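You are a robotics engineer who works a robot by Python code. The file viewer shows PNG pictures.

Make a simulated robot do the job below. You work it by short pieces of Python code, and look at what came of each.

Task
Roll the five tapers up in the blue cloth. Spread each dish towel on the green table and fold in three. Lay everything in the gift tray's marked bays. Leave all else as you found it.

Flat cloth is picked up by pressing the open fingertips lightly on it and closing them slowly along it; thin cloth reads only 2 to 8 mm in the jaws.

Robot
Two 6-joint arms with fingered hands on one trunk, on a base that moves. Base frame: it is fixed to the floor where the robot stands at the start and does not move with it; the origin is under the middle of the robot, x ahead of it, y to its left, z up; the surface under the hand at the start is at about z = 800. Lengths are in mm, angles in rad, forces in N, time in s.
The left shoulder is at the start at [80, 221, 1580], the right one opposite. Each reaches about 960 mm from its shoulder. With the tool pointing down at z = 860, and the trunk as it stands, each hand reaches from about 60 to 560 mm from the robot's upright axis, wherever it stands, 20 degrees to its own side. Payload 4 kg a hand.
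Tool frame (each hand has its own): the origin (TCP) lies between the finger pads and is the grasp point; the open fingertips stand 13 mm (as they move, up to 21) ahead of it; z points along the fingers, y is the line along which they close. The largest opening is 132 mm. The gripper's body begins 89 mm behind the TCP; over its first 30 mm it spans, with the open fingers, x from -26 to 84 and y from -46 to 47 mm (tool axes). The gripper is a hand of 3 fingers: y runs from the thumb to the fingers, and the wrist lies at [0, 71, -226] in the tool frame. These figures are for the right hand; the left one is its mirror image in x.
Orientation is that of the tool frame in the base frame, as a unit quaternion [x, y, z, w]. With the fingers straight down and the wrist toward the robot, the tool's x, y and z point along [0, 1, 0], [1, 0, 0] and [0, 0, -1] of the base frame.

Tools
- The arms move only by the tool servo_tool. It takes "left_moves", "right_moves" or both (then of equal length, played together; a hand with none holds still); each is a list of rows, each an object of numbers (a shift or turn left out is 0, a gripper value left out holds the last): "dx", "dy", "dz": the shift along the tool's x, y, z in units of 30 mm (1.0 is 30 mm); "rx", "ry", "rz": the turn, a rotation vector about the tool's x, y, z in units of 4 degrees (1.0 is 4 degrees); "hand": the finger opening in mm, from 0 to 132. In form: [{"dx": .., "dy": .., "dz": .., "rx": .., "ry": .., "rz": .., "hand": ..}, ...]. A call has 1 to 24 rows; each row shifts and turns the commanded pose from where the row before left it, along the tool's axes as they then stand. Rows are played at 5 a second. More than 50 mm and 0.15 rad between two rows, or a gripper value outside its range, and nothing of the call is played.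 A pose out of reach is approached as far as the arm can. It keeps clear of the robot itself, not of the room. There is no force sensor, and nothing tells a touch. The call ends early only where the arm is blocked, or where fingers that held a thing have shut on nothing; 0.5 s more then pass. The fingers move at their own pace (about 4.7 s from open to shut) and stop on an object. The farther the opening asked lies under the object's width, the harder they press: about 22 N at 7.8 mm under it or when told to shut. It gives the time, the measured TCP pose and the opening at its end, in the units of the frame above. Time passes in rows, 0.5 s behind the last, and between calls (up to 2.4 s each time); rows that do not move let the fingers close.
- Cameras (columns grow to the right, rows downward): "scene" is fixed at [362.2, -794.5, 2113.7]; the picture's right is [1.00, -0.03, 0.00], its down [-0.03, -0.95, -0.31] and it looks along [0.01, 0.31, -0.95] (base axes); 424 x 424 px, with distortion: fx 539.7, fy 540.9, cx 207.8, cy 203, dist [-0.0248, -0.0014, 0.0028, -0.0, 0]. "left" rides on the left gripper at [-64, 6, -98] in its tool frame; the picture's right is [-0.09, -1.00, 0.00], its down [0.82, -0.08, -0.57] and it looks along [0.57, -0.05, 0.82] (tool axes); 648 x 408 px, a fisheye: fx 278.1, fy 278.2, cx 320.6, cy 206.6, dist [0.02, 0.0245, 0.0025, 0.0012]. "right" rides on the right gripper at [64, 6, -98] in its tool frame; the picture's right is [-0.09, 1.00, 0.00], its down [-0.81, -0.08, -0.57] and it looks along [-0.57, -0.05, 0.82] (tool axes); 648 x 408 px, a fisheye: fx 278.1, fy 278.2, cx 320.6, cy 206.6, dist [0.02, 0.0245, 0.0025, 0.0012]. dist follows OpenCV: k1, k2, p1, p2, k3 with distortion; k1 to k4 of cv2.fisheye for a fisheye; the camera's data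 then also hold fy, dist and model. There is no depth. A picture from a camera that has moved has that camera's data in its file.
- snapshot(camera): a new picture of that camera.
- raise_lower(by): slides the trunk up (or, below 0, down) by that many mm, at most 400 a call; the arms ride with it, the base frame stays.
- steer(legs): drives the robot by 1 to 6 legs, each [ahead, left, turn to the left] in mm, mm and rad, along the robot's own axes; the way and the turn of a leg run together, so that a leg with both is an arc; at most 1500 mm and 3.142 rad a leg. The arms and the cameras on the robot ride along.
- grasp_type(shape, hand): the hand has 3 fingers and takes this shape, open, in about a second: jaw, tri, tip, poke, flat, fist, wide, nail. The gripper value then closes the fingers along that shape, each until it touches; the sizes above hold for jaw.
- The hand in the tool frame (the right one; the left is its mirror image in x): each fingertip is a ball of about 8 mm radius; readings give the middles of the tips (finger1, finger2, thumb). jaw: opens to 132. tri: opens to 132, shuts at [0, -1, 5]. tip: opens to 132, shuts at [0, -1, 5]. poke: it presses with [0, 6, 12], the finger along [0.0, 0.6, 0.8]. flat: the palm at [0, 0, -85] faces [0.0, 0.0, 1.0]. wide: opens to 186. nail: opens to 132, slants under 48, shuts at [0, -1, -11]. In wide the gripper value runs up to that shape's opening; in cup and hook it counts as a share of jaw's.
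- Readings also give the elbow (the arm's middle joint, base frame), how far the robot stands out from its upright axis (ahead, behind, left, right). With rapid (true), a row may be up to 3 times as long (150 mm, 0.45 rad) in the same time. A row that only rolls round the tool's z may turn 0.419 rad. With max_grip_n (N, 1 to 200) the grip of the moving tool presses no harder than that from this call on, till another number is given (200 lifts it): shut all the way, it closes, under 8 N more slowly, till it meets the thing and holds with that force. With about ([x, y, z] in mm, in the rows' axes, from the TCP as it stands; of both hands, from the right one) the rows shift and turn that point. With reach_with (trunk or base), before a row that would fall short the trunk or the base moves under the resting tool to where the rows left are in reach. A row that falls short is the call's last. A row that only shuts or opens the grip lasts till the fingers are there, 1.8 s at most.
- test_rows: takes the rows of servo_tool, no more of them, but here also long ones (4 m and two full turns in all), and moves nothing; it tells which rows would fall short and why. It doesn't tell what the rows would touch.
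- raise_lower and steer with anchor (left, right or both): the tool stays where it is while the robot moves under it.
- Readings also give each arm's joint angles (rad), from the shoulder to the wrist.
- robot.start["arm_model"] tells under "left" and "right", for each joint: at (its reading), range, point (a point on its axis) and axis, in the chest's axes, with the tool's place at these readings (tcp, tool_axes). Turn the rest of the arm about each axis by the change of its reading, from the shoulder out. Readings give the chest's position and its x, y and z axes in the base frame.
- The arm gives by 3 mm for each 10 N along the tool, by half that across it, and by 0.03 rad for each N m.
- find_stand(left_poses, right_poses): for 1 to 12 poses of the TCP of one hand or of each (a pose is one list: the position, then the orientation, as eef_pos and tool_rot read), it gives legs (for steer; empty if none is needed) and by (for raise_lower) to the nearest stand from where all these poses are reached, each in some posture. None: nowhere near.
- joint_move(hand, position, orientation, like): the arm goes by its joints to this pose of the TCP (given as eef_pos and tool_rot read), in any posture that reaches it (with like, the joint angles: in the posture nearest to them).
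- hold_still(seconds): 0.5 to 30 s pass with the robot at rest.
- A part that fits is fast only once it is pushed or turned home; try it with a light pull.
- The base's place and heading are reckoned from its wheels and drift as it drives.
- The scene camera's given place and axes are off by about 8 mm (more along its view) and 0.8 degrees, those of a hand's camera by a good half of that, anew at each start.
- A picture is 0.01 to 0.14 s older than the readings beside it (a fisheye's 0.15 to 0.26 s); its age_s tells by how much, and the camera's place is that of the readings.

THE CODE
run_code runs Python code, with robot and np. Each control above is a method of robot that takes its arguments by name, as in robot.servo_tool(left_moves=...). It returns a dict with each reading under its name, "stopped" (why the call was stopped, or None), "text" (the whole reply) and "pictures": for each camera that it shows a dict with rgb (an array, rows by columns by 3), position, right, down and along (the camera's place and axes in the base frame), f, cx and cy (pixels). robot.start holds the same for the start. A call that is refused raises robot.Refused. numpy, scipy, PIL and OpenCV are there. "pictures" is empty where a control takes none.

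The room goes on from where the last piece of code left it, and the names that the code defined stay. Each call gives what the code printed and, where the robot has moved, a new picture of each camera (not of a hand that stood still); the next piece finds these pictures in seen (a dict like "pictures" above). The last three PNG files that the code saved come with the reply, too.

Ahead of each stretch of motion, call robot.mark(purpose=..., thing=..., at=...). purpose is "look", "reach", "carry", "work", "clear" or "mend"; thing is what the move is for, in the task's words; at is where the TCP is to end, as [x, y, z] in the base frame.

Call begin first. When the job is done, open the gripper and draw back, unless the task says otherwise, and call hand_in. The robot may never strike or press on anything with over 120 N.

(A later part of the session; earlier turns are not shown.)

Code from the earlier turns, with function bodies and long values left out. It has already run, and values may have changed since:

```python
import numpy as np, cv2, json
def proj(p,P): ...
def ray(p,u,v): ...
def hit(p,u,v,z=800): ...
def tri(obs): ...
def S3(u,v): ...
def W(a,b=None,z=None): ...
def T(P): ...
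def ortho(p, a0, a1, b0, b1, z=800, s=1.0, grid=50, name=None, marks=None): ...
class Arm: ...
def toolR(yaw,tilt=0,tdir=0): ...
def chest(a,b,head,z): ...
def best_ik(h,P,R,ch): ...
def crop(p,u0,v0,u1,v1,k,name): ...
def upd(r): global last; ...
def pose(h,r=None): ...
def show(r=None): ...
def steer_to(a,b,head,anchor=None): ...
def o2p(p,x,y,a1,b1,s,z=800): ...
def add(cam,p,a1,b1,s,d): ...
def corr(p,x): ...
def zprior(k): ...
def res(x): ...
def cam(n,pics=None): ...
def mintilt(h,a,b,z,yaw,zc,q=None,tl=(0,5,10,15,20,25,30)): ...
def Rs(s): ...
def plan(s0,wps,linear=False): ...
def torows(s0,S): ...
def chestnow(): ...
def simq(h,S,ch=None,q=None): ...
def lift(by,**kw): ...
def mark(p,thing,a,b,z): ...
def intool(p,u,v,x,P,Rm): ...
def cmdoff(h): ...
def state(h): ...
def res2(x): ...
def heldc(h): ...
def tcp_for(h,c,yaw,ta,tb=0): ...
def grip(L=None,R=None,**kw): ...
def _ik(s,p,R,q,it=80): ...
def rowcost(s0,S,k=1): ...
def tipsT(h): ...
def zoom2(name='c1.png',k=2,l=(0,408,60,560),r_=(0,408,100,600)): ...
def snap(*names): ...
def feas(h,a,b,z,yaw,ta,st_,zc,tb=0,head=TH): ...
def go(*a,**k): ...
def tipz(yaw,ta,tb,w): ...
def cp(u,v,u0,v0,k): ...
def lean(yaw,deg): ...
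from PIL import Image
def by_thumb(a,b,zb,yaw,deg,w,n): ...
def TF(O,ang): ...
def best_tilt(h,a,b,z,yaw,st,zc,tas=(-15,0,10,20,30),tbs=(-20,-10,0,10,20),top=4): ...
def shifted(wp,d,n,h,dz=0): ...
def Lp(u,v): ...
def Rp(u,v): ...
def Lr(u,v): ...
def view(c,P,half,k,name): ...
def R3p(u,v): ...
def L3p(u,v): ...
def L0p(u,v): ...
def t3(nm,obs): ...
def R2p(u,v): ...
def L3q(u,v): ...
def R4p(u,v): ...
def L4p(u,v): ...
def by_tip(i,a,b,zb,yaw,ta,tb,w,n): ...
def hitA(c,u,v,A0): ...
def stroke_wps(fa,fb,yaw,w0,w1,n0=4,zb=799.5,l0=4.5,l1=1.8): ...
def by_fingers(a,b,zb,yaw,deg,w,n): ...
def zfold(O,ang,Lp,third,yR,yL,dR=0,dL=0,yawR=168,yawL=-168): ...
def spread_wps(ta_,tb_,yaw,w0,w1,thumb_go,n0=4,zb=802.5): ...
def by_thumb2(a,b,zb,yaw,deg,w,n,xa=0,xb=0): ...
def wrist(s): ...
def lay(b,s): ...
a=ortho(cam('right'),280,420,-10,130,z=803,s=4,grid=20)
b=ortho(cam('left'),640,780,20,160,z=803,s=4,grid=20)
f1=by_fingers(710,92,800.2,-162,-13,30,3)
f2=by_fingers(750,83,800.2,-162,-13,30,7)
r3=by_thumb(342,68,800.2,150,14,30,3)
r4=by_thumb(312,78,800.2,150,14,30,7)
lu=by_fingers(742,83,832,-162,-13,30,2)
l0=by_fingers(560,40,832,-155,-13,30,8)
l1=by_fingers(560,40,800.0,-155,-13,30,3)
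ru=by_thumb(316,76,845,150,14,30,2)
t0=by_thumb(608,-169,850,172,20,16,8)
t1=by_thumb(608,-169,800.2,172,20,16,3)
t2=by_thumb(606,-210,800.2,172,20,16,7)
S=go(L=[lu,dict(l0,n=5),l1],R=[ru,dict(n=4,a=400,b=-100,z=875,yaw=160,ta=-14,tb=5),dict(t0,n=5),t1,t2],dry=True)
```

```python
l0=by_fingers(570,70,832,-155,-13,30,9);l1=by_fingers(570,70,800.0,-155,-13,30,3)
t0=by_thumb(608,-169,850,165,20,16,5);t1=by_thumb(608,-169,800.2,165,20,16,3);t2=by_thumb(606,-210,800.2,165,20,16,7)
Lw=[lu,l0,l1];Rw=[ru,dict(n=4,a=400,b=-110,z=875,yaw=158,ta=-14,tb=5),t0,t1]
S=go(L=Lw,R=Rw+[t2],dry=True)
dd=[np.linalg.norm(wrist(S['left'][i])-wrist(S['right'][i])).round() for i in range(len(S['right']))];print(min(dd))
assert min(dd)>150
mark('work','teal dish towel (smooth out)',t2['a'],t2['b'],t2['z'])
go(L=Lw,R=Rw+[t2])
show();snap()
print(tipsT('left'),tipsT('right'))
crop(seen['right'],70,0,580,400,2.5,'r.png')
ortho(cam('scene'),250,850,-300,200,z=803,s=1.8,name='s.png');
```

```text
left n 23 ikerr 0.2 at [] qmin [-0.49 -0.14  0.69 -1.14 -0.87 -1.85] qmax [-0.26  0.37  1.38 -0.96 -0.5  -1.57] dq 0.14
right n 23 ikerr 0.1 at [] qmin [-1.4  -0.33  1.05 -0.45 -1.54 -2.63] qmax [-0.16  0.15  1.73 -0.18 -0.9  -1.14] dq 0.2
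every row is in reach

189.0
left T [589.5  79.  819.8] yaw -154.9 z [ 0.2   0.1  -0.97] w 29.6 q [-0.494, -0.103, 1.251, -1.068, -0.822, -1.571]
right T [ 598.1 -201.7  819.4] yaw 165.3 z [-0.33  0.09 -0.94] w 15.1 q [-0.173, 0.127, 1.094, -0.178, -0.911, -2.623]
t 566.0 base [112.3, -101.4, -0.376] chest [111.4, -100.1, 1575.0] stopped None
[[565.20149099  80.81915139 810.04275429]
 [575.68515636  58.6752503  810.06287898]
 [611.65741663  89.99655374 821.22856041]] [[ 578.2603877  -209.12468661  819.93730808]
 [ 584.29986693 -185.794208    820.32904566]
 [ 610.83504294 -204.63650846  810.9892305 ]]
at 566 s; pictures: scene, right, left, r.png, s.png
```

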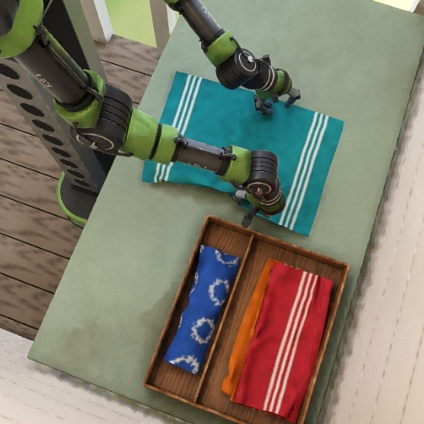

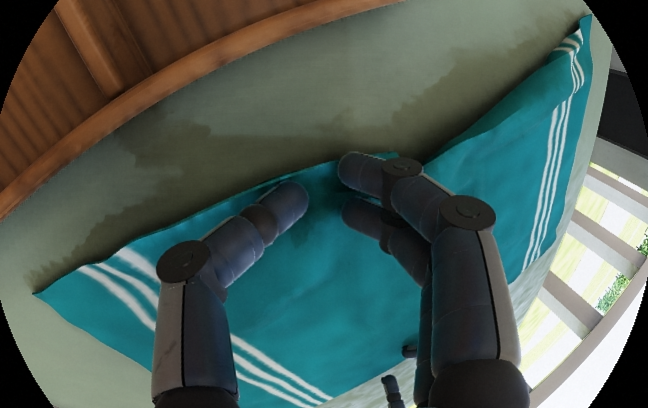

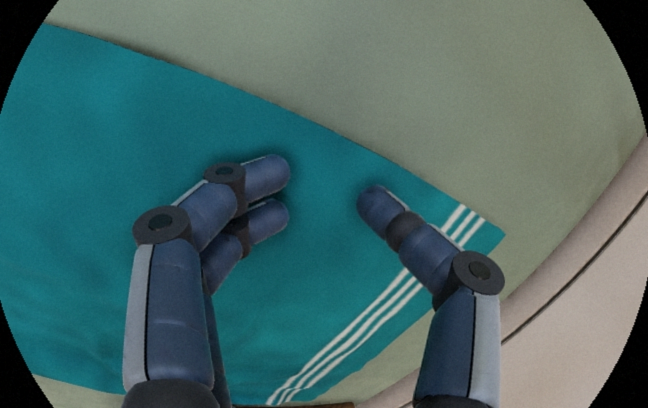

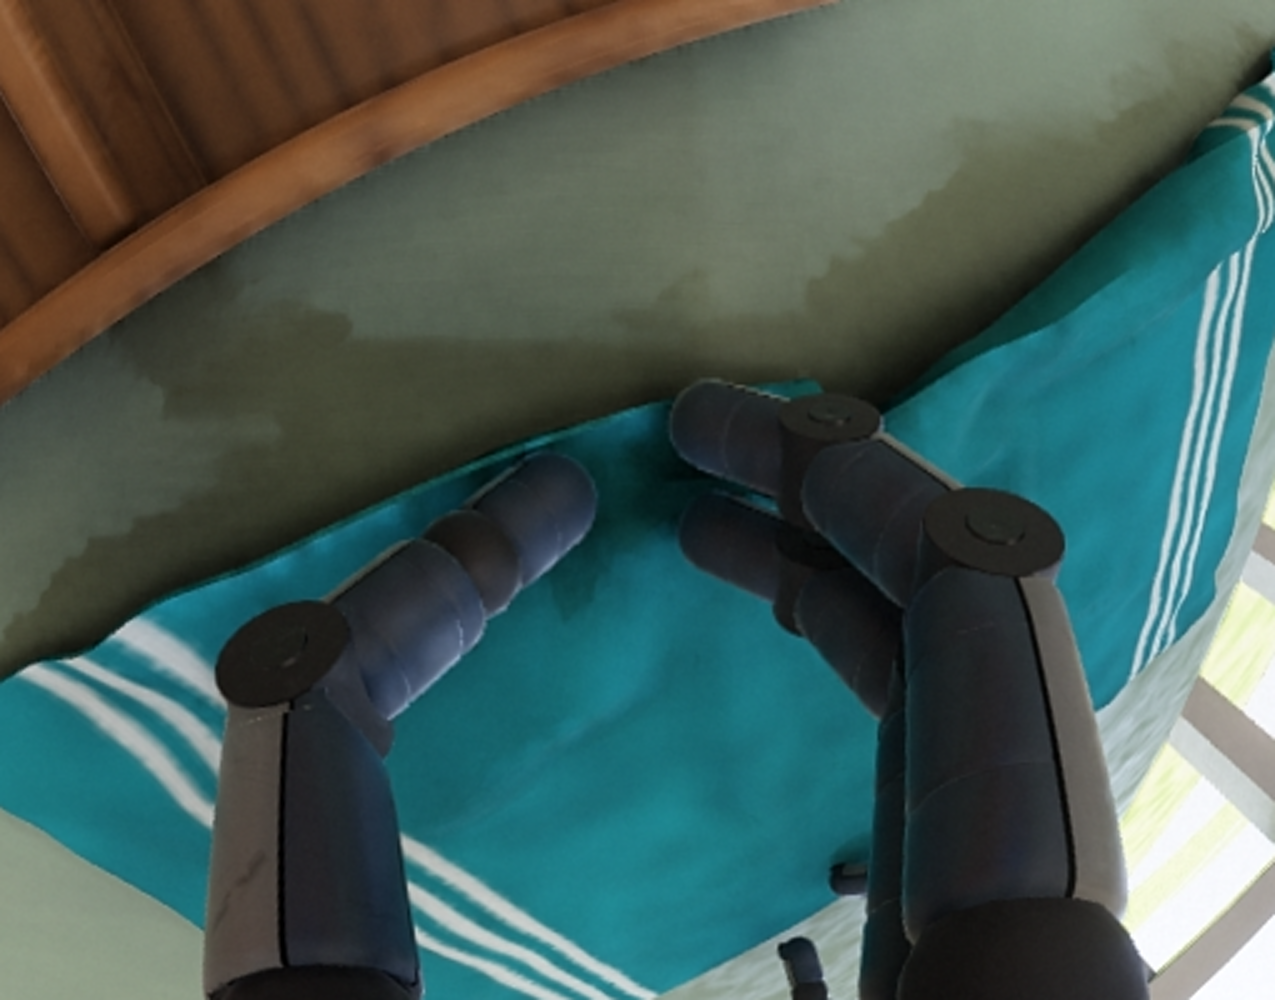

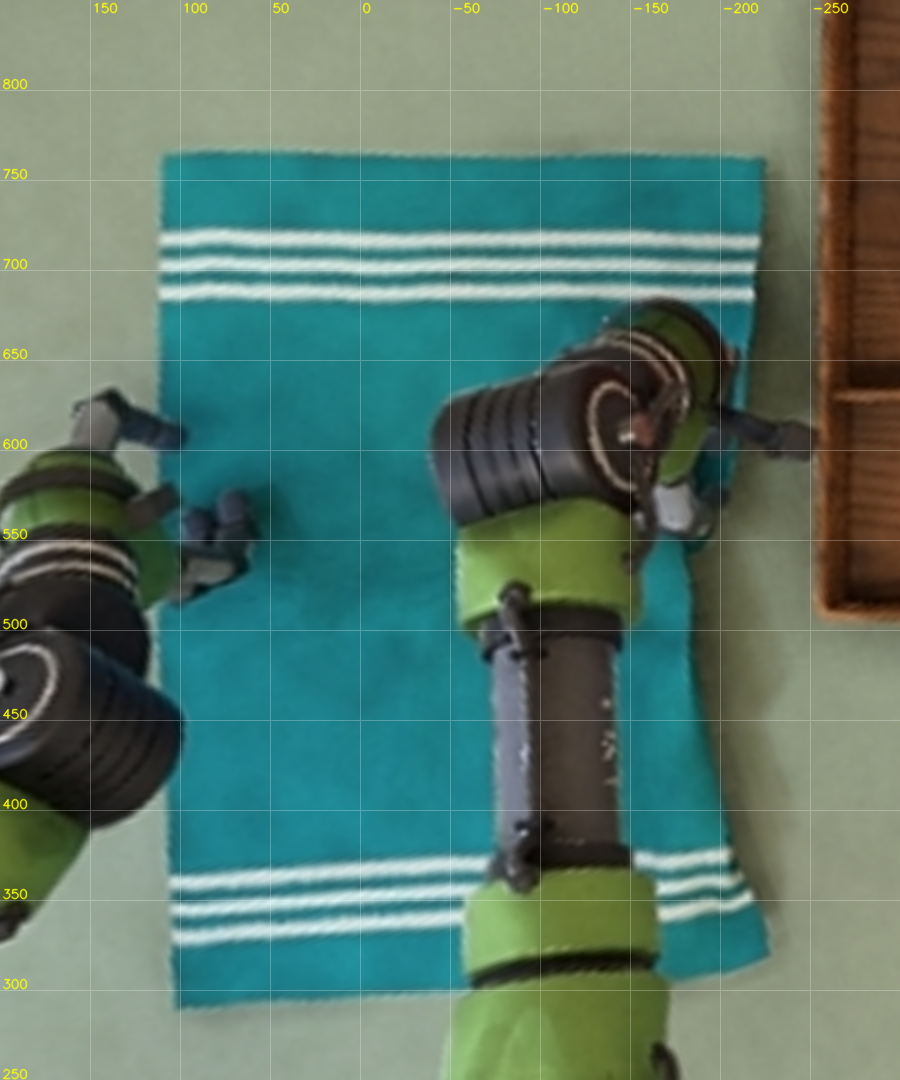

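```python
ru=by_thumb(604,-204,845,165,20,16,3)
t0=by_thumb(331,-207,835,125,15,30,9);t1=by_thumb(331,-207,800.2,125,15,30,3);t2=by_thumb(301,-214,800.2,125,15,30,6)
lu=by_fingers(570,70,832,-155,-13,30,3)
def fw(zb,n):
    yaw=-135;ta=14;tb=-6
    o=tipz(yaw,ta,tb,24);i=int(np.argmin(o[:2,2]));print(o.round(1))
    return by_tip(i,596,-190,zb,yaw,ta,tb,24,n)
l0=fw(835,9);l1=fw(800.0,3)
Lw=[lu,l0,l1];Rw=[ru,t0,t1,t2]
S=go(L=Lw,R=Rw,dry=True)
dd=[np.linalg.norm(wrist(S['left'][i])-wrist(S['right'][i])).round() for i in range(len(S['right']))];print(dd)
```

```text
[[ -4.5 -23.1 -12.1]
 [-20.7  -6.5 -18. ]
 [ 14.9  13.8 -10.1]]
[[ -4.5 -23.1 -12.1]
 [-20.7  -6.5 -18. ]
 [ 14.9  13.8 -10.1]]
left n 21 ikerr 8.4 at [14, 15, 16, 17, 18, 19, 20] qmin [-0.91 -0.14  0.3  -1.04 -1.18 -1.69] qmax [-0.49  0.59  1.38 -0.91 -0.84 -0.74] dq 0.26
right n 21 ikerr 0.1 at [] qmin [-0.9  -0.6   1.15 -0.46 -1.31 -2.65] qmax [-0.16  0.11  1.81 -0.16 -0.95 -1.11] dq 0.22
left hand would fall short: row 15 (row 15: the arm is stretched; short by 6.0 mm and 0.0 rad; the last pose is in reach with the trunk moved by -300.0 mm; with reach_with the robot looks for a place from which the rows are in reach)

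[np.float64(268.0), np.float64(267.0), np.float64(265.0), np.float64(249.0), np.float64(214.0), np.float64(168.0), np.float64(125.0), np.float64(109.0), np.float64(130.0), np.float64(164.0), np.float64(193.0), np.float64(203.0), np.float64(203.0), np.float64(203.0), np.float64(203.0), np.float64(205.0), np.float64(210.0), np.float64(217.0), np.float64(223.0), np.float64(229.0), np.float64(232.0)]
at 566 s; pictures: scene
```

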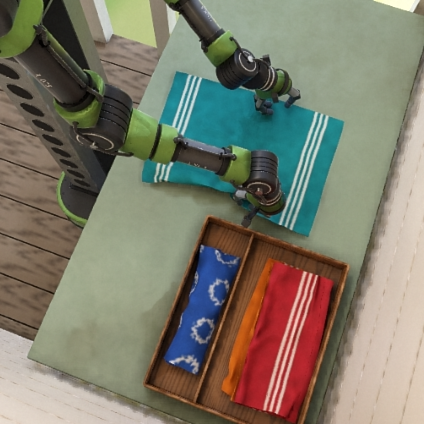

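```python
def fw(zb,n,yaw=-155,ta=16,tb=-17):
    o=tipz(yaw,ta,tb,24);i=int(np.argmin(o[:2,2]))
    return by_tip(i,590,-182,zb,yaw,ta,tb,24,n)
print(tipz(-155,16,-17,24).round(1))
Lw=[dict(lu,n=3),by_fingers(572,40,842,-155,-13,30,5),fw(835,7),fw(800.0,3)]
Rw=[ru,dict(t0,n=9),dict(t1,n=6),t2]
S=go(L=Lw,R=Rw,dry=True)
dd=[np.linalg.norm(wrist(S['left'][i])-wrist(S['right'][i])).round() for i in range(len(S['right']))];print(dd)
```

```text
[[-11.9 -20.6 -10.8]
 [-20.8  -0.2 -19.9]
 [ 18.9   7.6  -9.4]]
left n 24 ikerr 0.2 at [] qmin [-0.87 -0.14  0.73 -1.13 -0.98 -1.7 ] qmax [-0.49  0.29  1.4  -0.95 -0.78 -0.94] dq 0.11
right n 24 ikerr 0.1 at [] qmin [-0.9  -0.6   1.15 -0.46 -1.31 -2.65] qmax [-0.16  0.11  1.81 -0.16 -0.95 -1.11] dq 0.22
every row is in reach

[np.float64(268.0), np.float64(267.0), np.float64(265.0), np.float64(255.0), np.float64(237.0), np.float64(216.0), np.float64(200.0), np.float64(195.0), np.float64(197.0), np.float64(199.0), np.float64(199.0), np.float64(193.0), np.float64(184.0), np.float64(179.0), np.float64(177.0), np.float64(177.0), np.float64(179.0), np.float64(180.0), np.float64(182.0), np.float64(187.0), np.float64(194.0), np.float64(201.0), np.float64(207.0), np.float64(210.0)]
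at 566 s; pictures: scene
```

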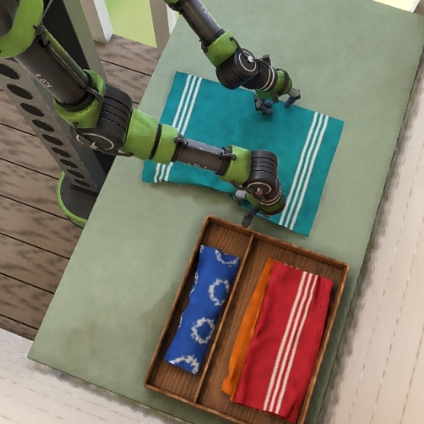

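```python
mark('work','teal dish towel (smooth out)',t2['a'],t2['b'],t2['z'])
go(L=Lw,R=Rw)
show();snap()
print(tipsT('left'),tipsT('right'))
Image.fromarray(seen['right']['rgb']).resize((1296,816),Image.LANCZOS).save('r.png')
ortho(cam('scene'),250,850,-300,200,z=803,s=1.8,name='s.png');
```

```text
left T [ 611.5 -182.9  821.1] yaw -153.7 z [ 0.27 -0.29 -0.92] w 24.2 q [-0.869, 0.264, 0.785, -1.114, -0.784, -0.96]
right T [ 289.9 -196.6  822.1] yaw 125.1 z [-0.16  0.21 -0.96] w 29.4 q [-0.93, -0.602, 1.712, -0.426, -1.29, -1.1]
t 571.5 base [112.4, -101.4, -0.376] chest [111.6, -103.0, 1574.9] stopped None
[[ 592.04613999 -182.67100041  810.25350355]
 [ 600.28188036 -202.78925945  819.45340756]
 [ 631.262058   -174.79832079  819.6430025 ]] [[ 266.89749394 -184.06489552  823.44531883]
 [ 286.15586861 -170.41458238  823.8247345 ]
 [ 303.07960638 -215.55998925  811.76739903]]
at 571 s; pictures: scene, right, left, r.png, s.png
```

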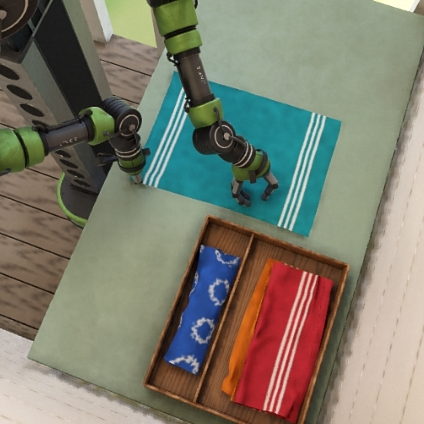

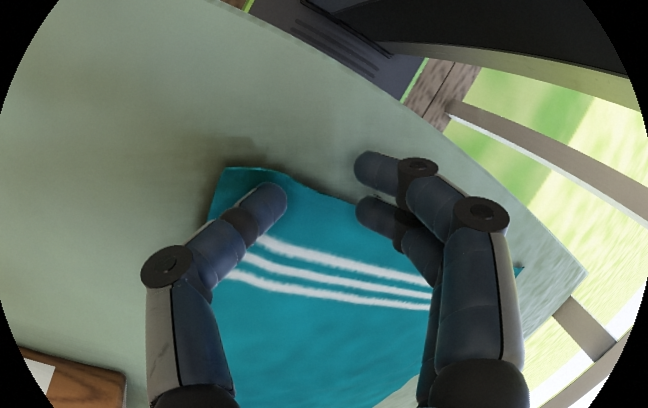

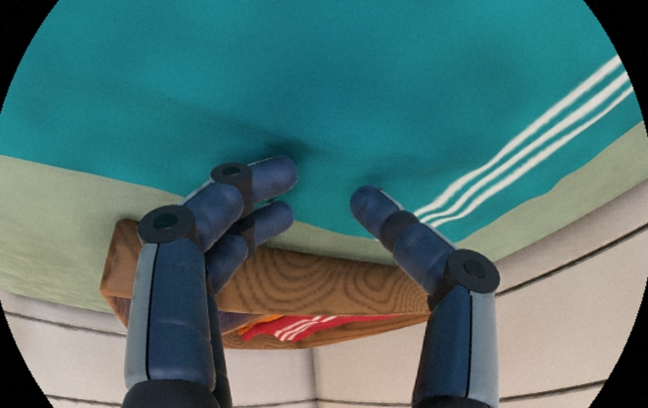

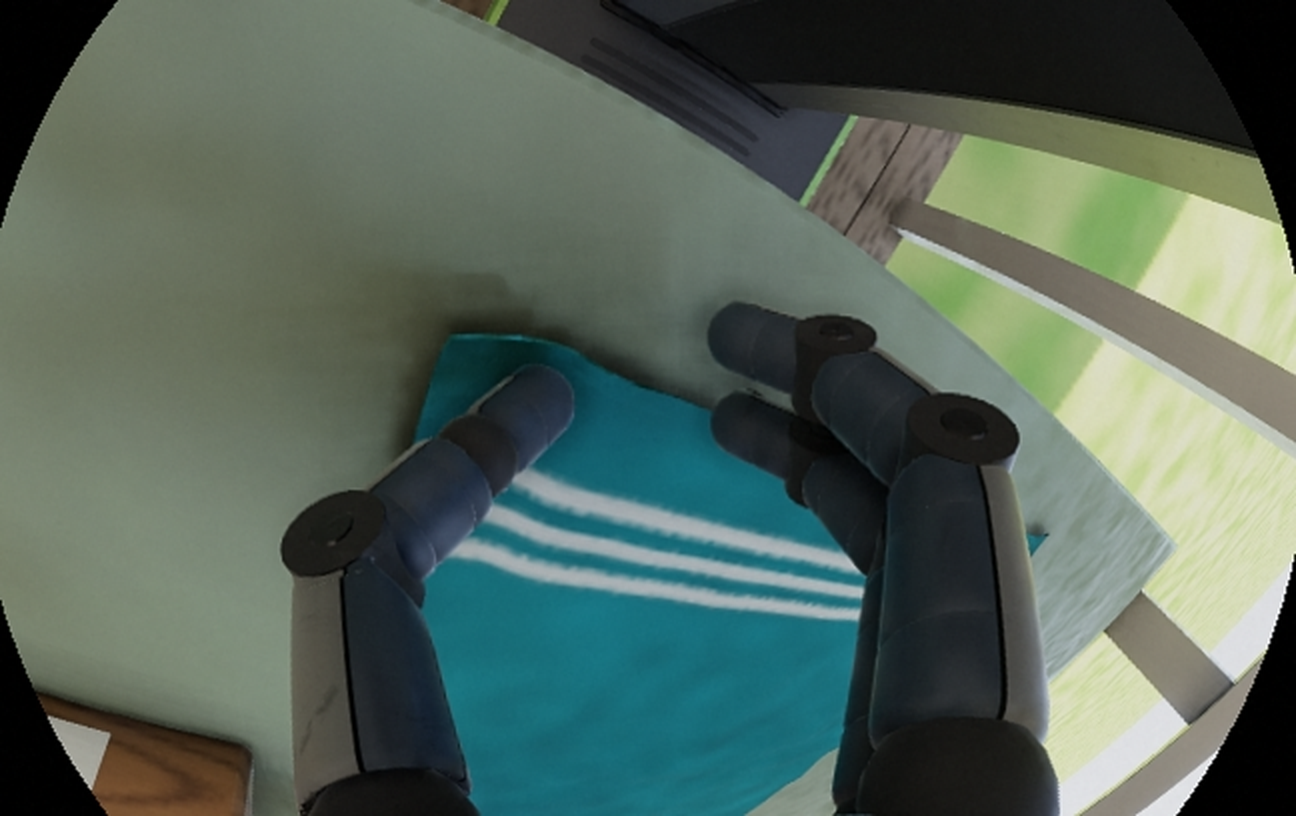

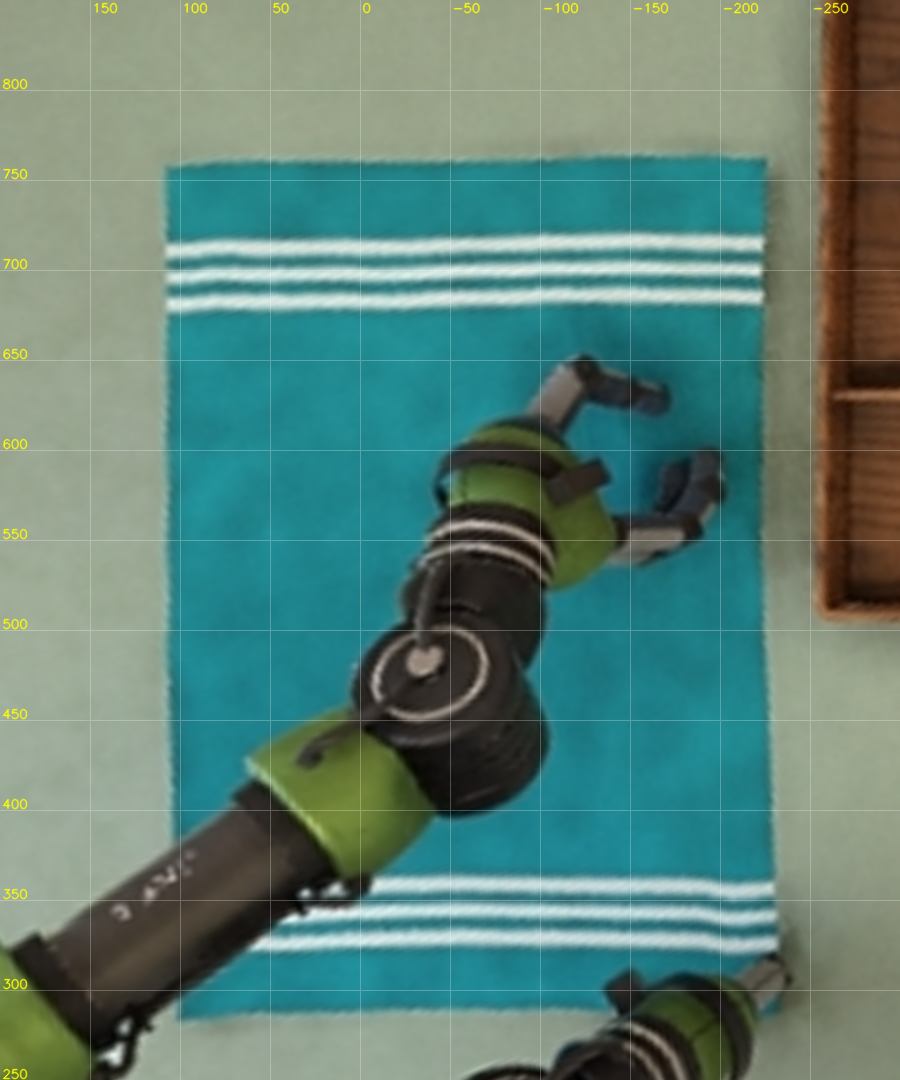

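```python
hL=by_thumb(753,87,835,-169,2.5,48,10);hR=by_thumb(758,-205,835,171,2.5,48,10)
pL=by_thumb(753,87,798.7,-169,2.5,48,3);pR=by_thumb(758,-205,798.7,171,2.5,48,3)
Lw=[fw(840,2),dict(hL,n=9)];Rw=[by_thumb(303,-214,840,125,15,30,2),dict(n=4,a=380,b=-205,z=870,yaw=140,ta=-4,tb=6),dict(hR,n=8)]
S=go(L=Lw+[dict(n=3),pL],R=Rw+[pR],dry=True)
dd=[np.linalg.norm(wrist(S['left'][i])-wrist(S['right'][i])).round() for i in range(len(S['right']))];print(dd)
assert min(dd)>160
mark('reach','teal dish towel far hem',hR['a'],hR['b'],hR['z'])
go(L=[fw(840,2),dict(hL,n=12)],R=Rw)
show();snap()
a=ortho(cam('left'),680,800,20,140,z=802,s=5,grid=20);b=ortho(cam('right'),680,800,-260,-140,z=802,s=5,grid=20)
Image.fromarray(np.hstack([a,b])).save('r.png')
ortho(cam('scene'),250,850,-300,200,z=803,s=1.8,name='s.png');
```

```text
left n 18 ikerr 0.1 at [] qmin [-0.87  0.16  0.66 -1.03 -0.86 -2.48] qmax [-0.22  0.39  1.1  -0.41 -0.5  -1.07] dq 0.22
right n 18 ikerr 0.1 at [] qmin [-0.91 -0.65  0.66 -0.6  -1.35 -2.58] qmax [-0.18  0.39  1.87 -0.35 -0.47 -1.13] dq 0.18
every row is in reach

[np.float64(208.0), np.float64(208.0), np.float64(212.0), np.float64(220.0), np.float64(233.0), np.float64(251.0), np.float64(267.0), np.float64(277.0), np.float64(281.0), np.float64(281.0), np.float64(277.0), np.float64(269.0), np.float64(261.0), np.float64(260.0), np.float64(260.0), np.float64(260.0), np.float64(260.0), np.float64(260.0)]
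left T [723.1  80.9 849.9] yaw -168.9 z [-0.04 -0.01 -1.  ] w 47.6 q [-0.223, 0.274, 0.972, -0.412, -0.67, -2.478]
right T [ 726.2 -202.5  848.9] yaw 170.6 z [-0.04  0.01 -1.  ] w 46.0 q [-0.182, 0.276, 0.969, -0.351, -0.648, -2.58]
t 575.9 base [112.3, -101.4, -0.376] chest [114.7, -102.9, 1574.8] stopped None
at 576 s; pictures: scene, right, left, r.png, s.png
```

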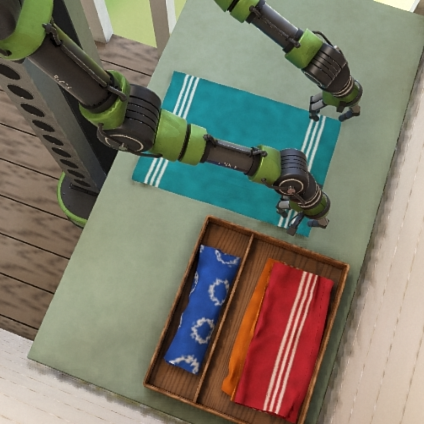

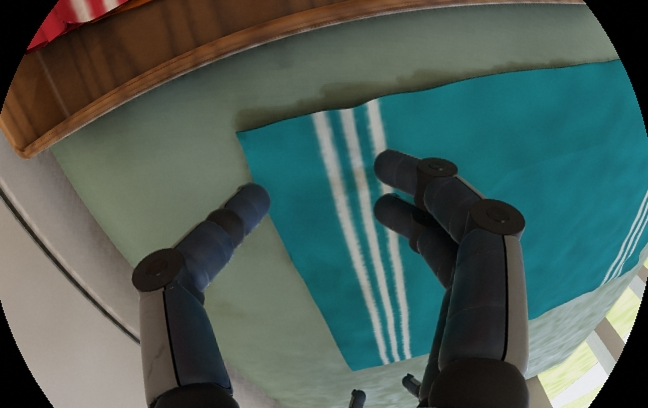

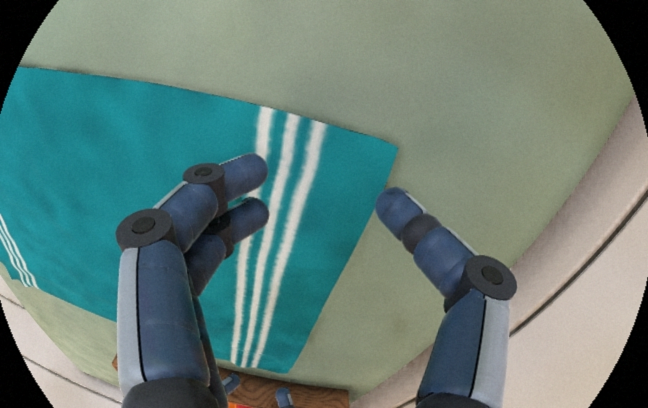

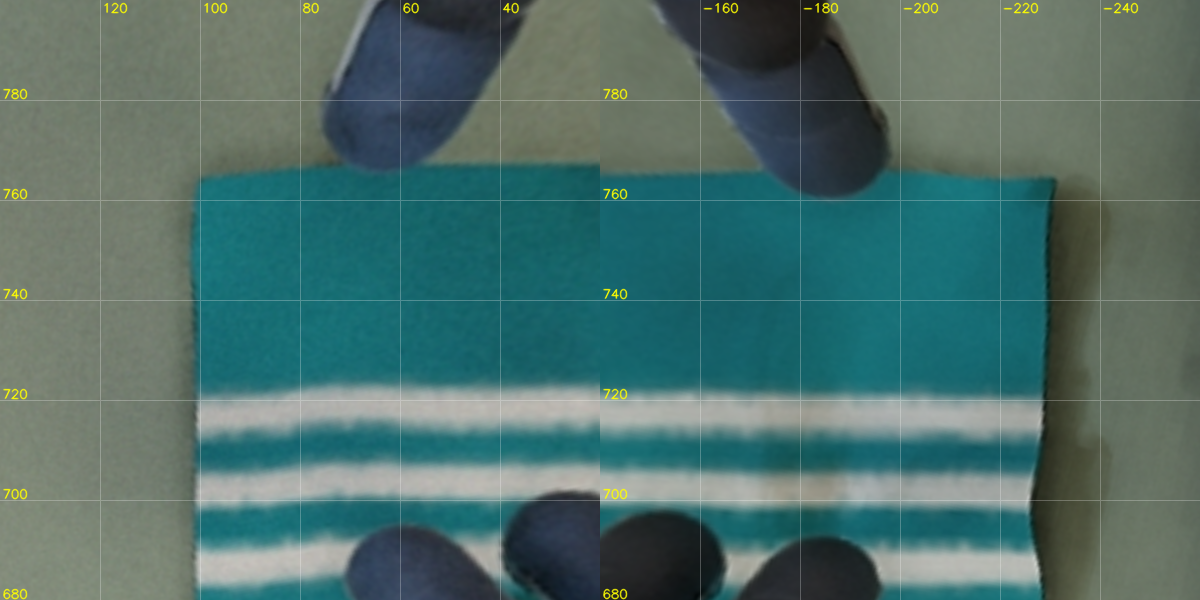

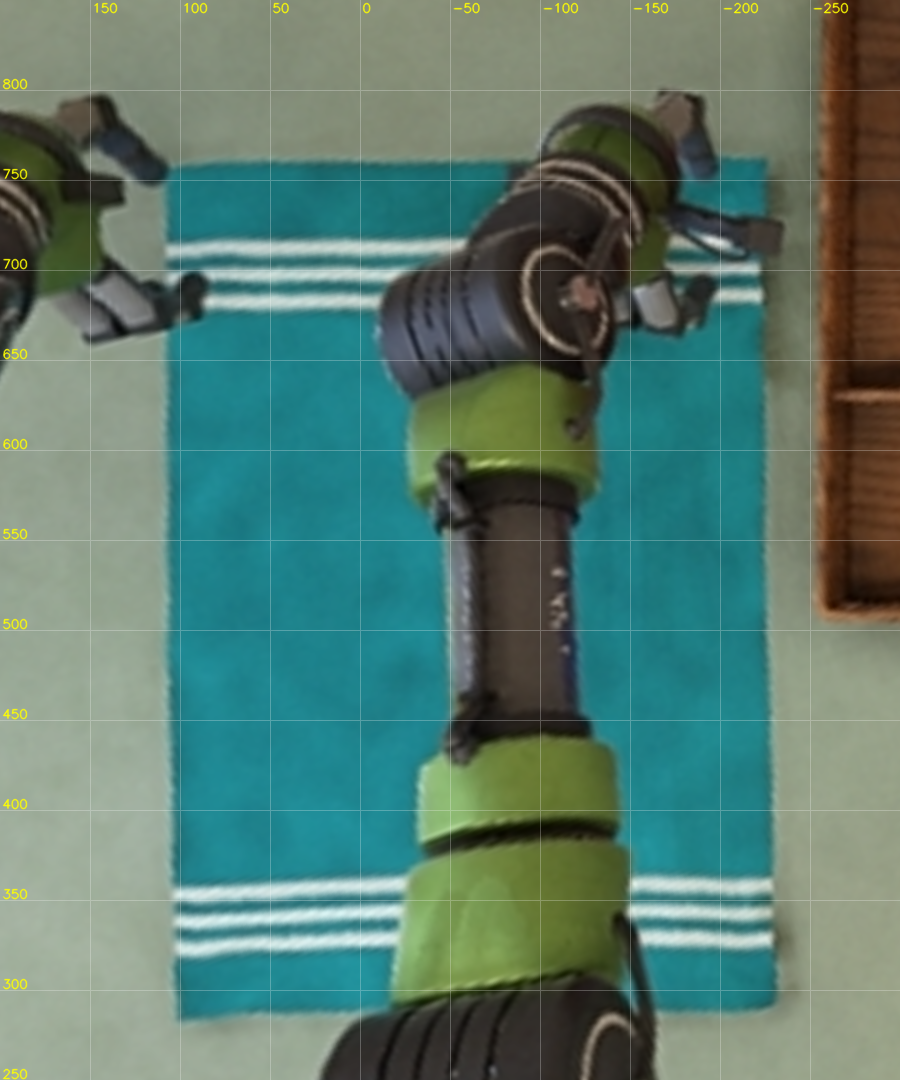

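```python
pL=by_thumb(760,81,798.7,-169,2.5,48,3);pR=by_thumb(759.5,-209,798.7,171,2.5,48,3)
mark('reach','teal dish towel far hem',pR['a'],pR['b'],pR['z'])
go(L=[pL,shifted(pL,0,8,17,-.7)],R=[pR,shifted(pR,0,8,17,-.7)])
show();snap()
a=cv2.resize(seen['left']['rgb'][90:300,210:440],None,fx=3,fy=3,interpolation=cv2.INTER_CUBIC);b=cv2.resize(seen['right']['rgb'][90:300,210:440],None,fx=3,fy=3,interpolation=cv2.INTER_CUBIC)
Image.fromarray(np.hstack([a,b])).save('r.png')
```

```text
left T [729.3  74.4 813.7] yaw -168.9 z [-0.05 -0.01 -1.  ] w 10.4 q [-0.23, 0.401, 0.653, -0.539, -0.508, -2.316]
right T [ 729.4 -203.2  814. ] yaw 171.1 z [-0.04  0.01 -1.  ] w 9.6 q [-0.176, 0.37, 0.707, -0.442, -0.485, -2.478]
t 579.3 base [112.3, -101.4, -0.376] chest [113.1, -102.3, 1574.9] stopped None
at 579 s; pictures: scene, right, left, r.png
```

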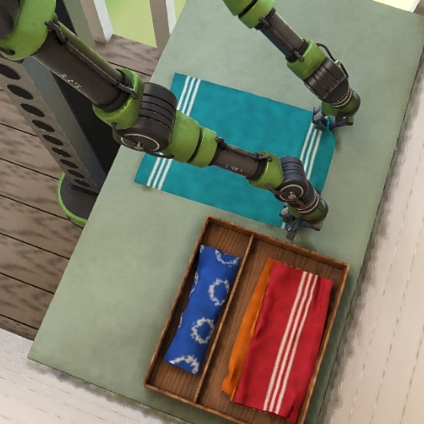

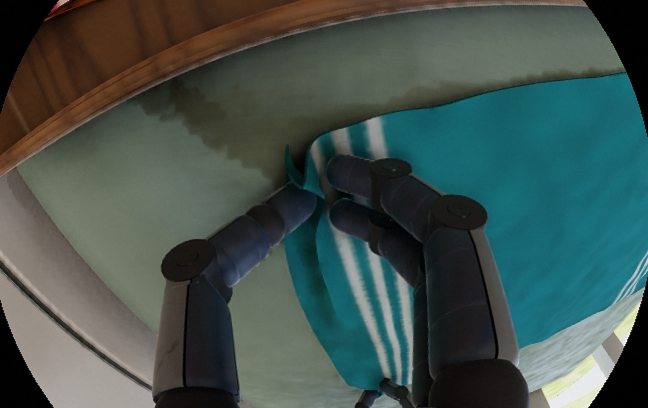

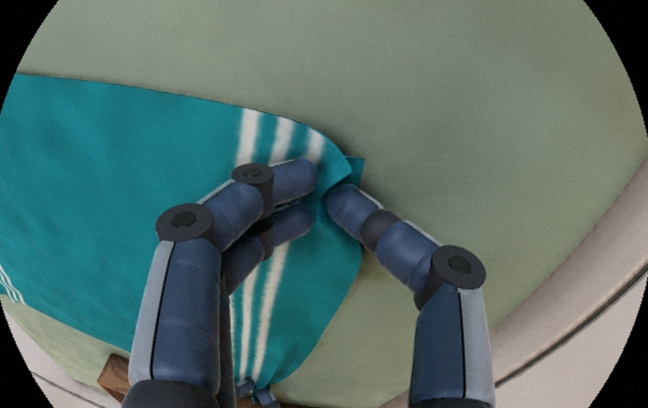

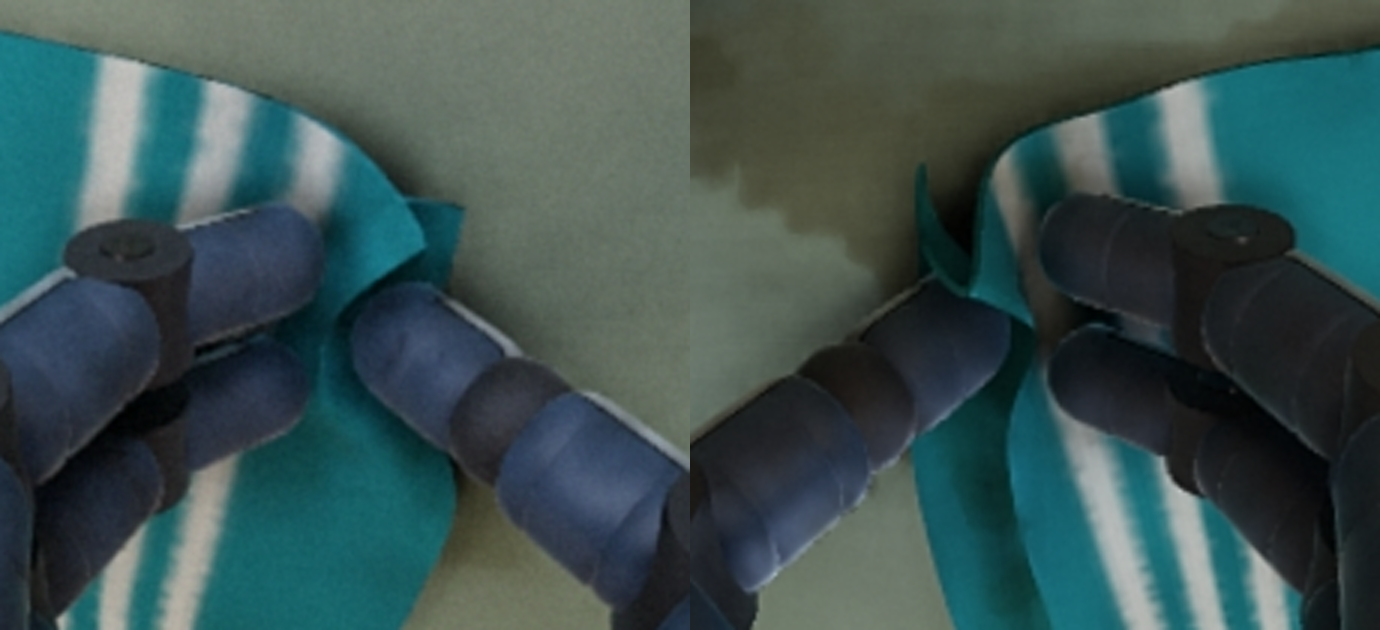

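```python
r=grip(L=0,R=0);show();snap()
a=cv2.resize(seen['left']['rgb'][90:300,210:440],None,fx=3,fy=3,interpolation=cv2.INTER_CUBIC);b=cv2.resize(seen['right']['rgb'][90:300,210:440],None,fx=3,fy=3,interpolation=cv2.INTER_CUBIC)
Image.fromarray(np.hstack([a,b])).save('r.png')
ortho(cam('scene'),250,850,-300,200,z=803,s=1.8,name='s.png');
a=ortho(cam('left'),560,780,20,140,z=802,s=4,grid=20);b=ortho(cam('right'),560,780,-260,-140,z=802,s=4,grid=20)
Image.fromarray(np.hstack([a,b])).save('l.png')
```

```text
left T [729.4  74.3 812.5] yaw -168.9 z [-0.05 -0.01 -1.  ] w 9.4 q [-0.23, 0.403, 0.649, -0.539, -0.508, -2.316]
right T [ 729.1 -203.2  812.6] yaw 171.1 z [-0.04  0.01 -1.  ] w 7.3 q [-0.178, 0.37, 0.702, -0.442, -0.485, -2.477]
t 580.0 base [112.3, -101.4, -0.376] chest [114.1, -102.7, 1574.8] stopped None
at 580 s; pictures: scene, r.png, s.png, l.png
```

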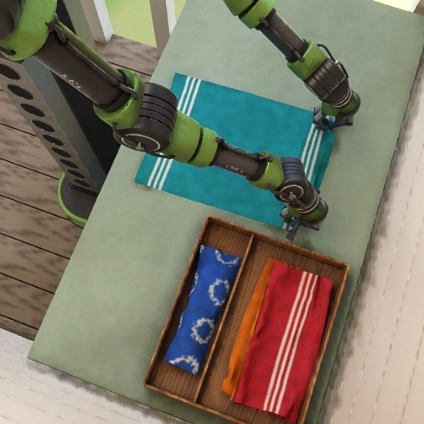

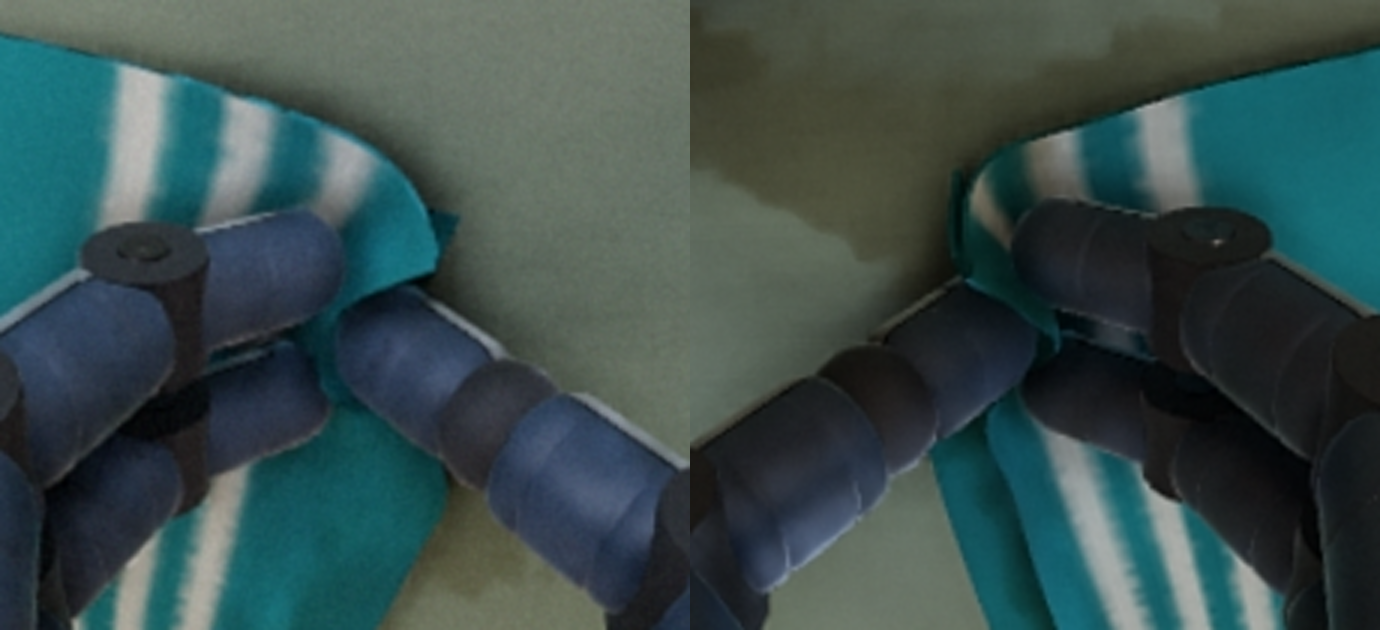

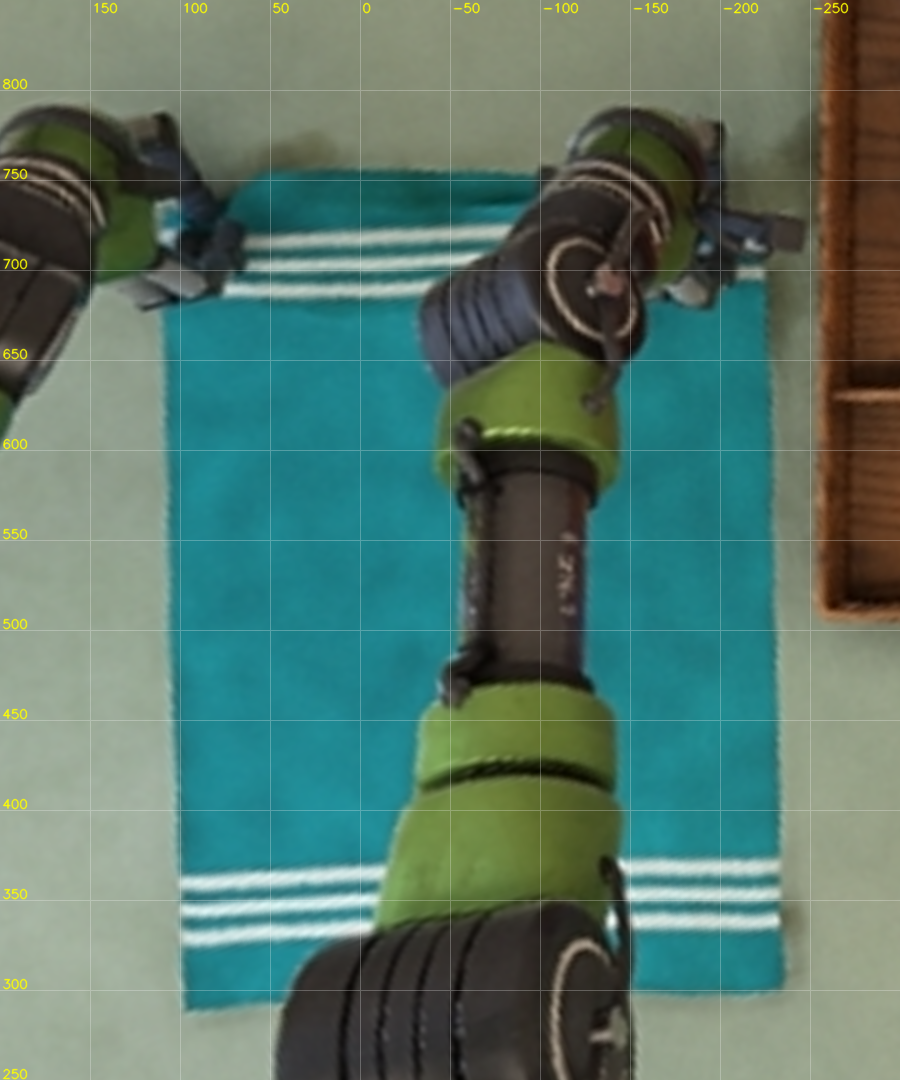

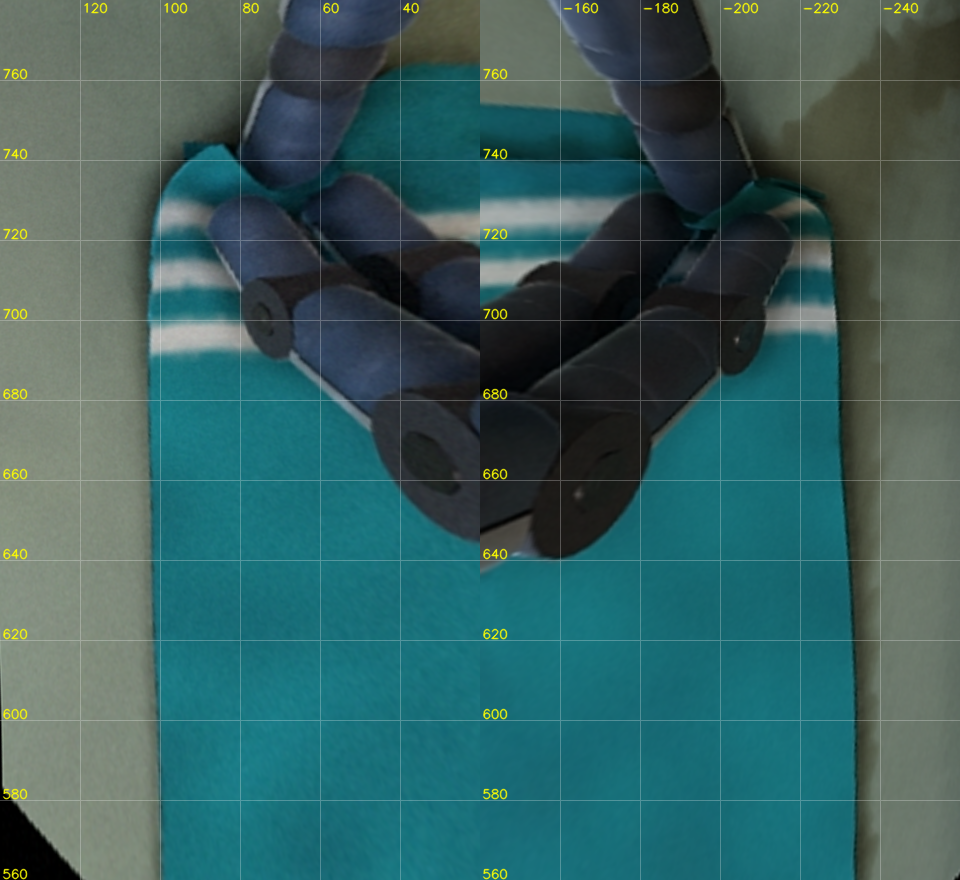

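```python
O=(300,-238);ang=1.3;third=156
Lw,Rw=zfold(O,ang,432,third,25.1,302.6,dR=-3,dL=3)
print(Lw,Rw)
F=TF(O,ang)
def last3(y,dep):
    return [dict(n=2,z=926,ta=-8,**F(18,y)),dict(n=3,z=895,ta=4,**F(65,y)),dict(n=2,z=862,ta=13,**F(98,y)),dict(n=2,z=832,ta=20,**F(third-dep,y))]
S=go(L=Lw+last3(302.6,37),R=Rw+last3(25.1,43),dry=True)
```

```text
[{'n': 2, 'z': 850, 'a': np.float64(720.0), 'b': np.float64(74.2)}, {'n': 3, 'z': 959.45, 'ta': 0, 'tb': 0, 'yaw': -168, 'a': np.float64(658.3), 'b': np.float64(72.8)}, {'n': 3, 'z': 1057.1, 'a': np.float64(541.1), 'b': np.float64(70.2)}, {'n': 2, 'z': 1085, 'a': np.float64(439.1), 'b': np.float64(67.8)}, {'n': 2, 'z': 1063, 'ta': -5, 'a': np.float64(394.1), 'b': np.float64(66.8)}, {'n': 5, 'z': 933, 'ta': -15, 'a': np.float64(271.1), 'b': np.float64(64.0)}] [{'n': 2, 'z': 850, 'a': np.float64(720.3), 'b': np.float64(-203.4)}, {'n': 3, 'z': 956.15, 'ta': 0, 'tb': 0, 'yaw': 168, 'a': np.float64(660.1), 'b': np.float64(-204.7)}, {'n': 3, 'z': 1051.7, 'a': np.float64(545.5), 'b': np.float64(-207.3)}, {'n': 2, 'z': 1079, 'a': np.float64(445.4), 'b': np.float64(-209.6)}, {'n': 2, 'z': 1057, 'ta': -5, 'a': np.float64(400.4), 'b': np.float64(-210.6)}, {'n': 5, 'z': 927, 'ta': -15, 'a': np.float64(277.4), 'b': np.float64(-213.4)}]
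left n 27 ikerr 0.1 at [] qmin [-1.22 -0.68  0.76 -1.2  -1.49 -2.56] qmax [-0.23  0.36  2.42 -0.36 -0.57 -1.11] dq 0.24
right n 27 ikerr 0.1 at [] qmin [-0.99 -0.77  0.81 -1.29 -1.34 -2.65] qmax [-0.17  0.33  2.44 -0.31 -0.55 -1.11] dq 0.23
every row is in reach
at 580 s; pictures: scene
```

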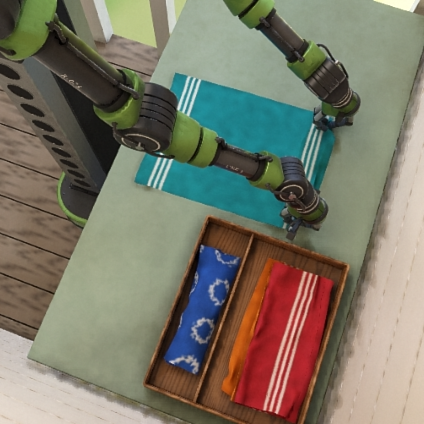

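```python
mark('work','teal dish towel (fold in three)',Rw[-1]['a'],Rw[-1]['b'],Rw[-1]['z'])
go(L=Lw,R=Rw)
show();snap()
ortho(cam('scene'),200,650,-300,200,z=805,s=2,name='s.png');
Image.fromarray(seen['right']['rgb']).resize((1296,816),Image.LANCZOS).save('r.png')
Image.fromarray(seen['left']['rgb']).resize((1296,816),Image.LANCZOS).save('l.png')
```

```text
left T [270.8  63.2 931.7] yaw -167.6 z [-0.26  0.   -0.97] w 9.1 q [-1.239, -0.679, 2.091, -0.454, -1.419, -1.642]
right T [ 276.4 -214.   925.7] yaw 167.7 z [-0.25  0.   -0.97] w 5.7 q [-1.023, -0.777, 2.105, -0.463, -1.25, -1.794]
t 585.0 base [112.3, -101.4, -0.376] chest [111.2, -101.6, 1574.8] stopped None
at 585 s; pictures: scene, right, left, s.png, r.png, l.png
```

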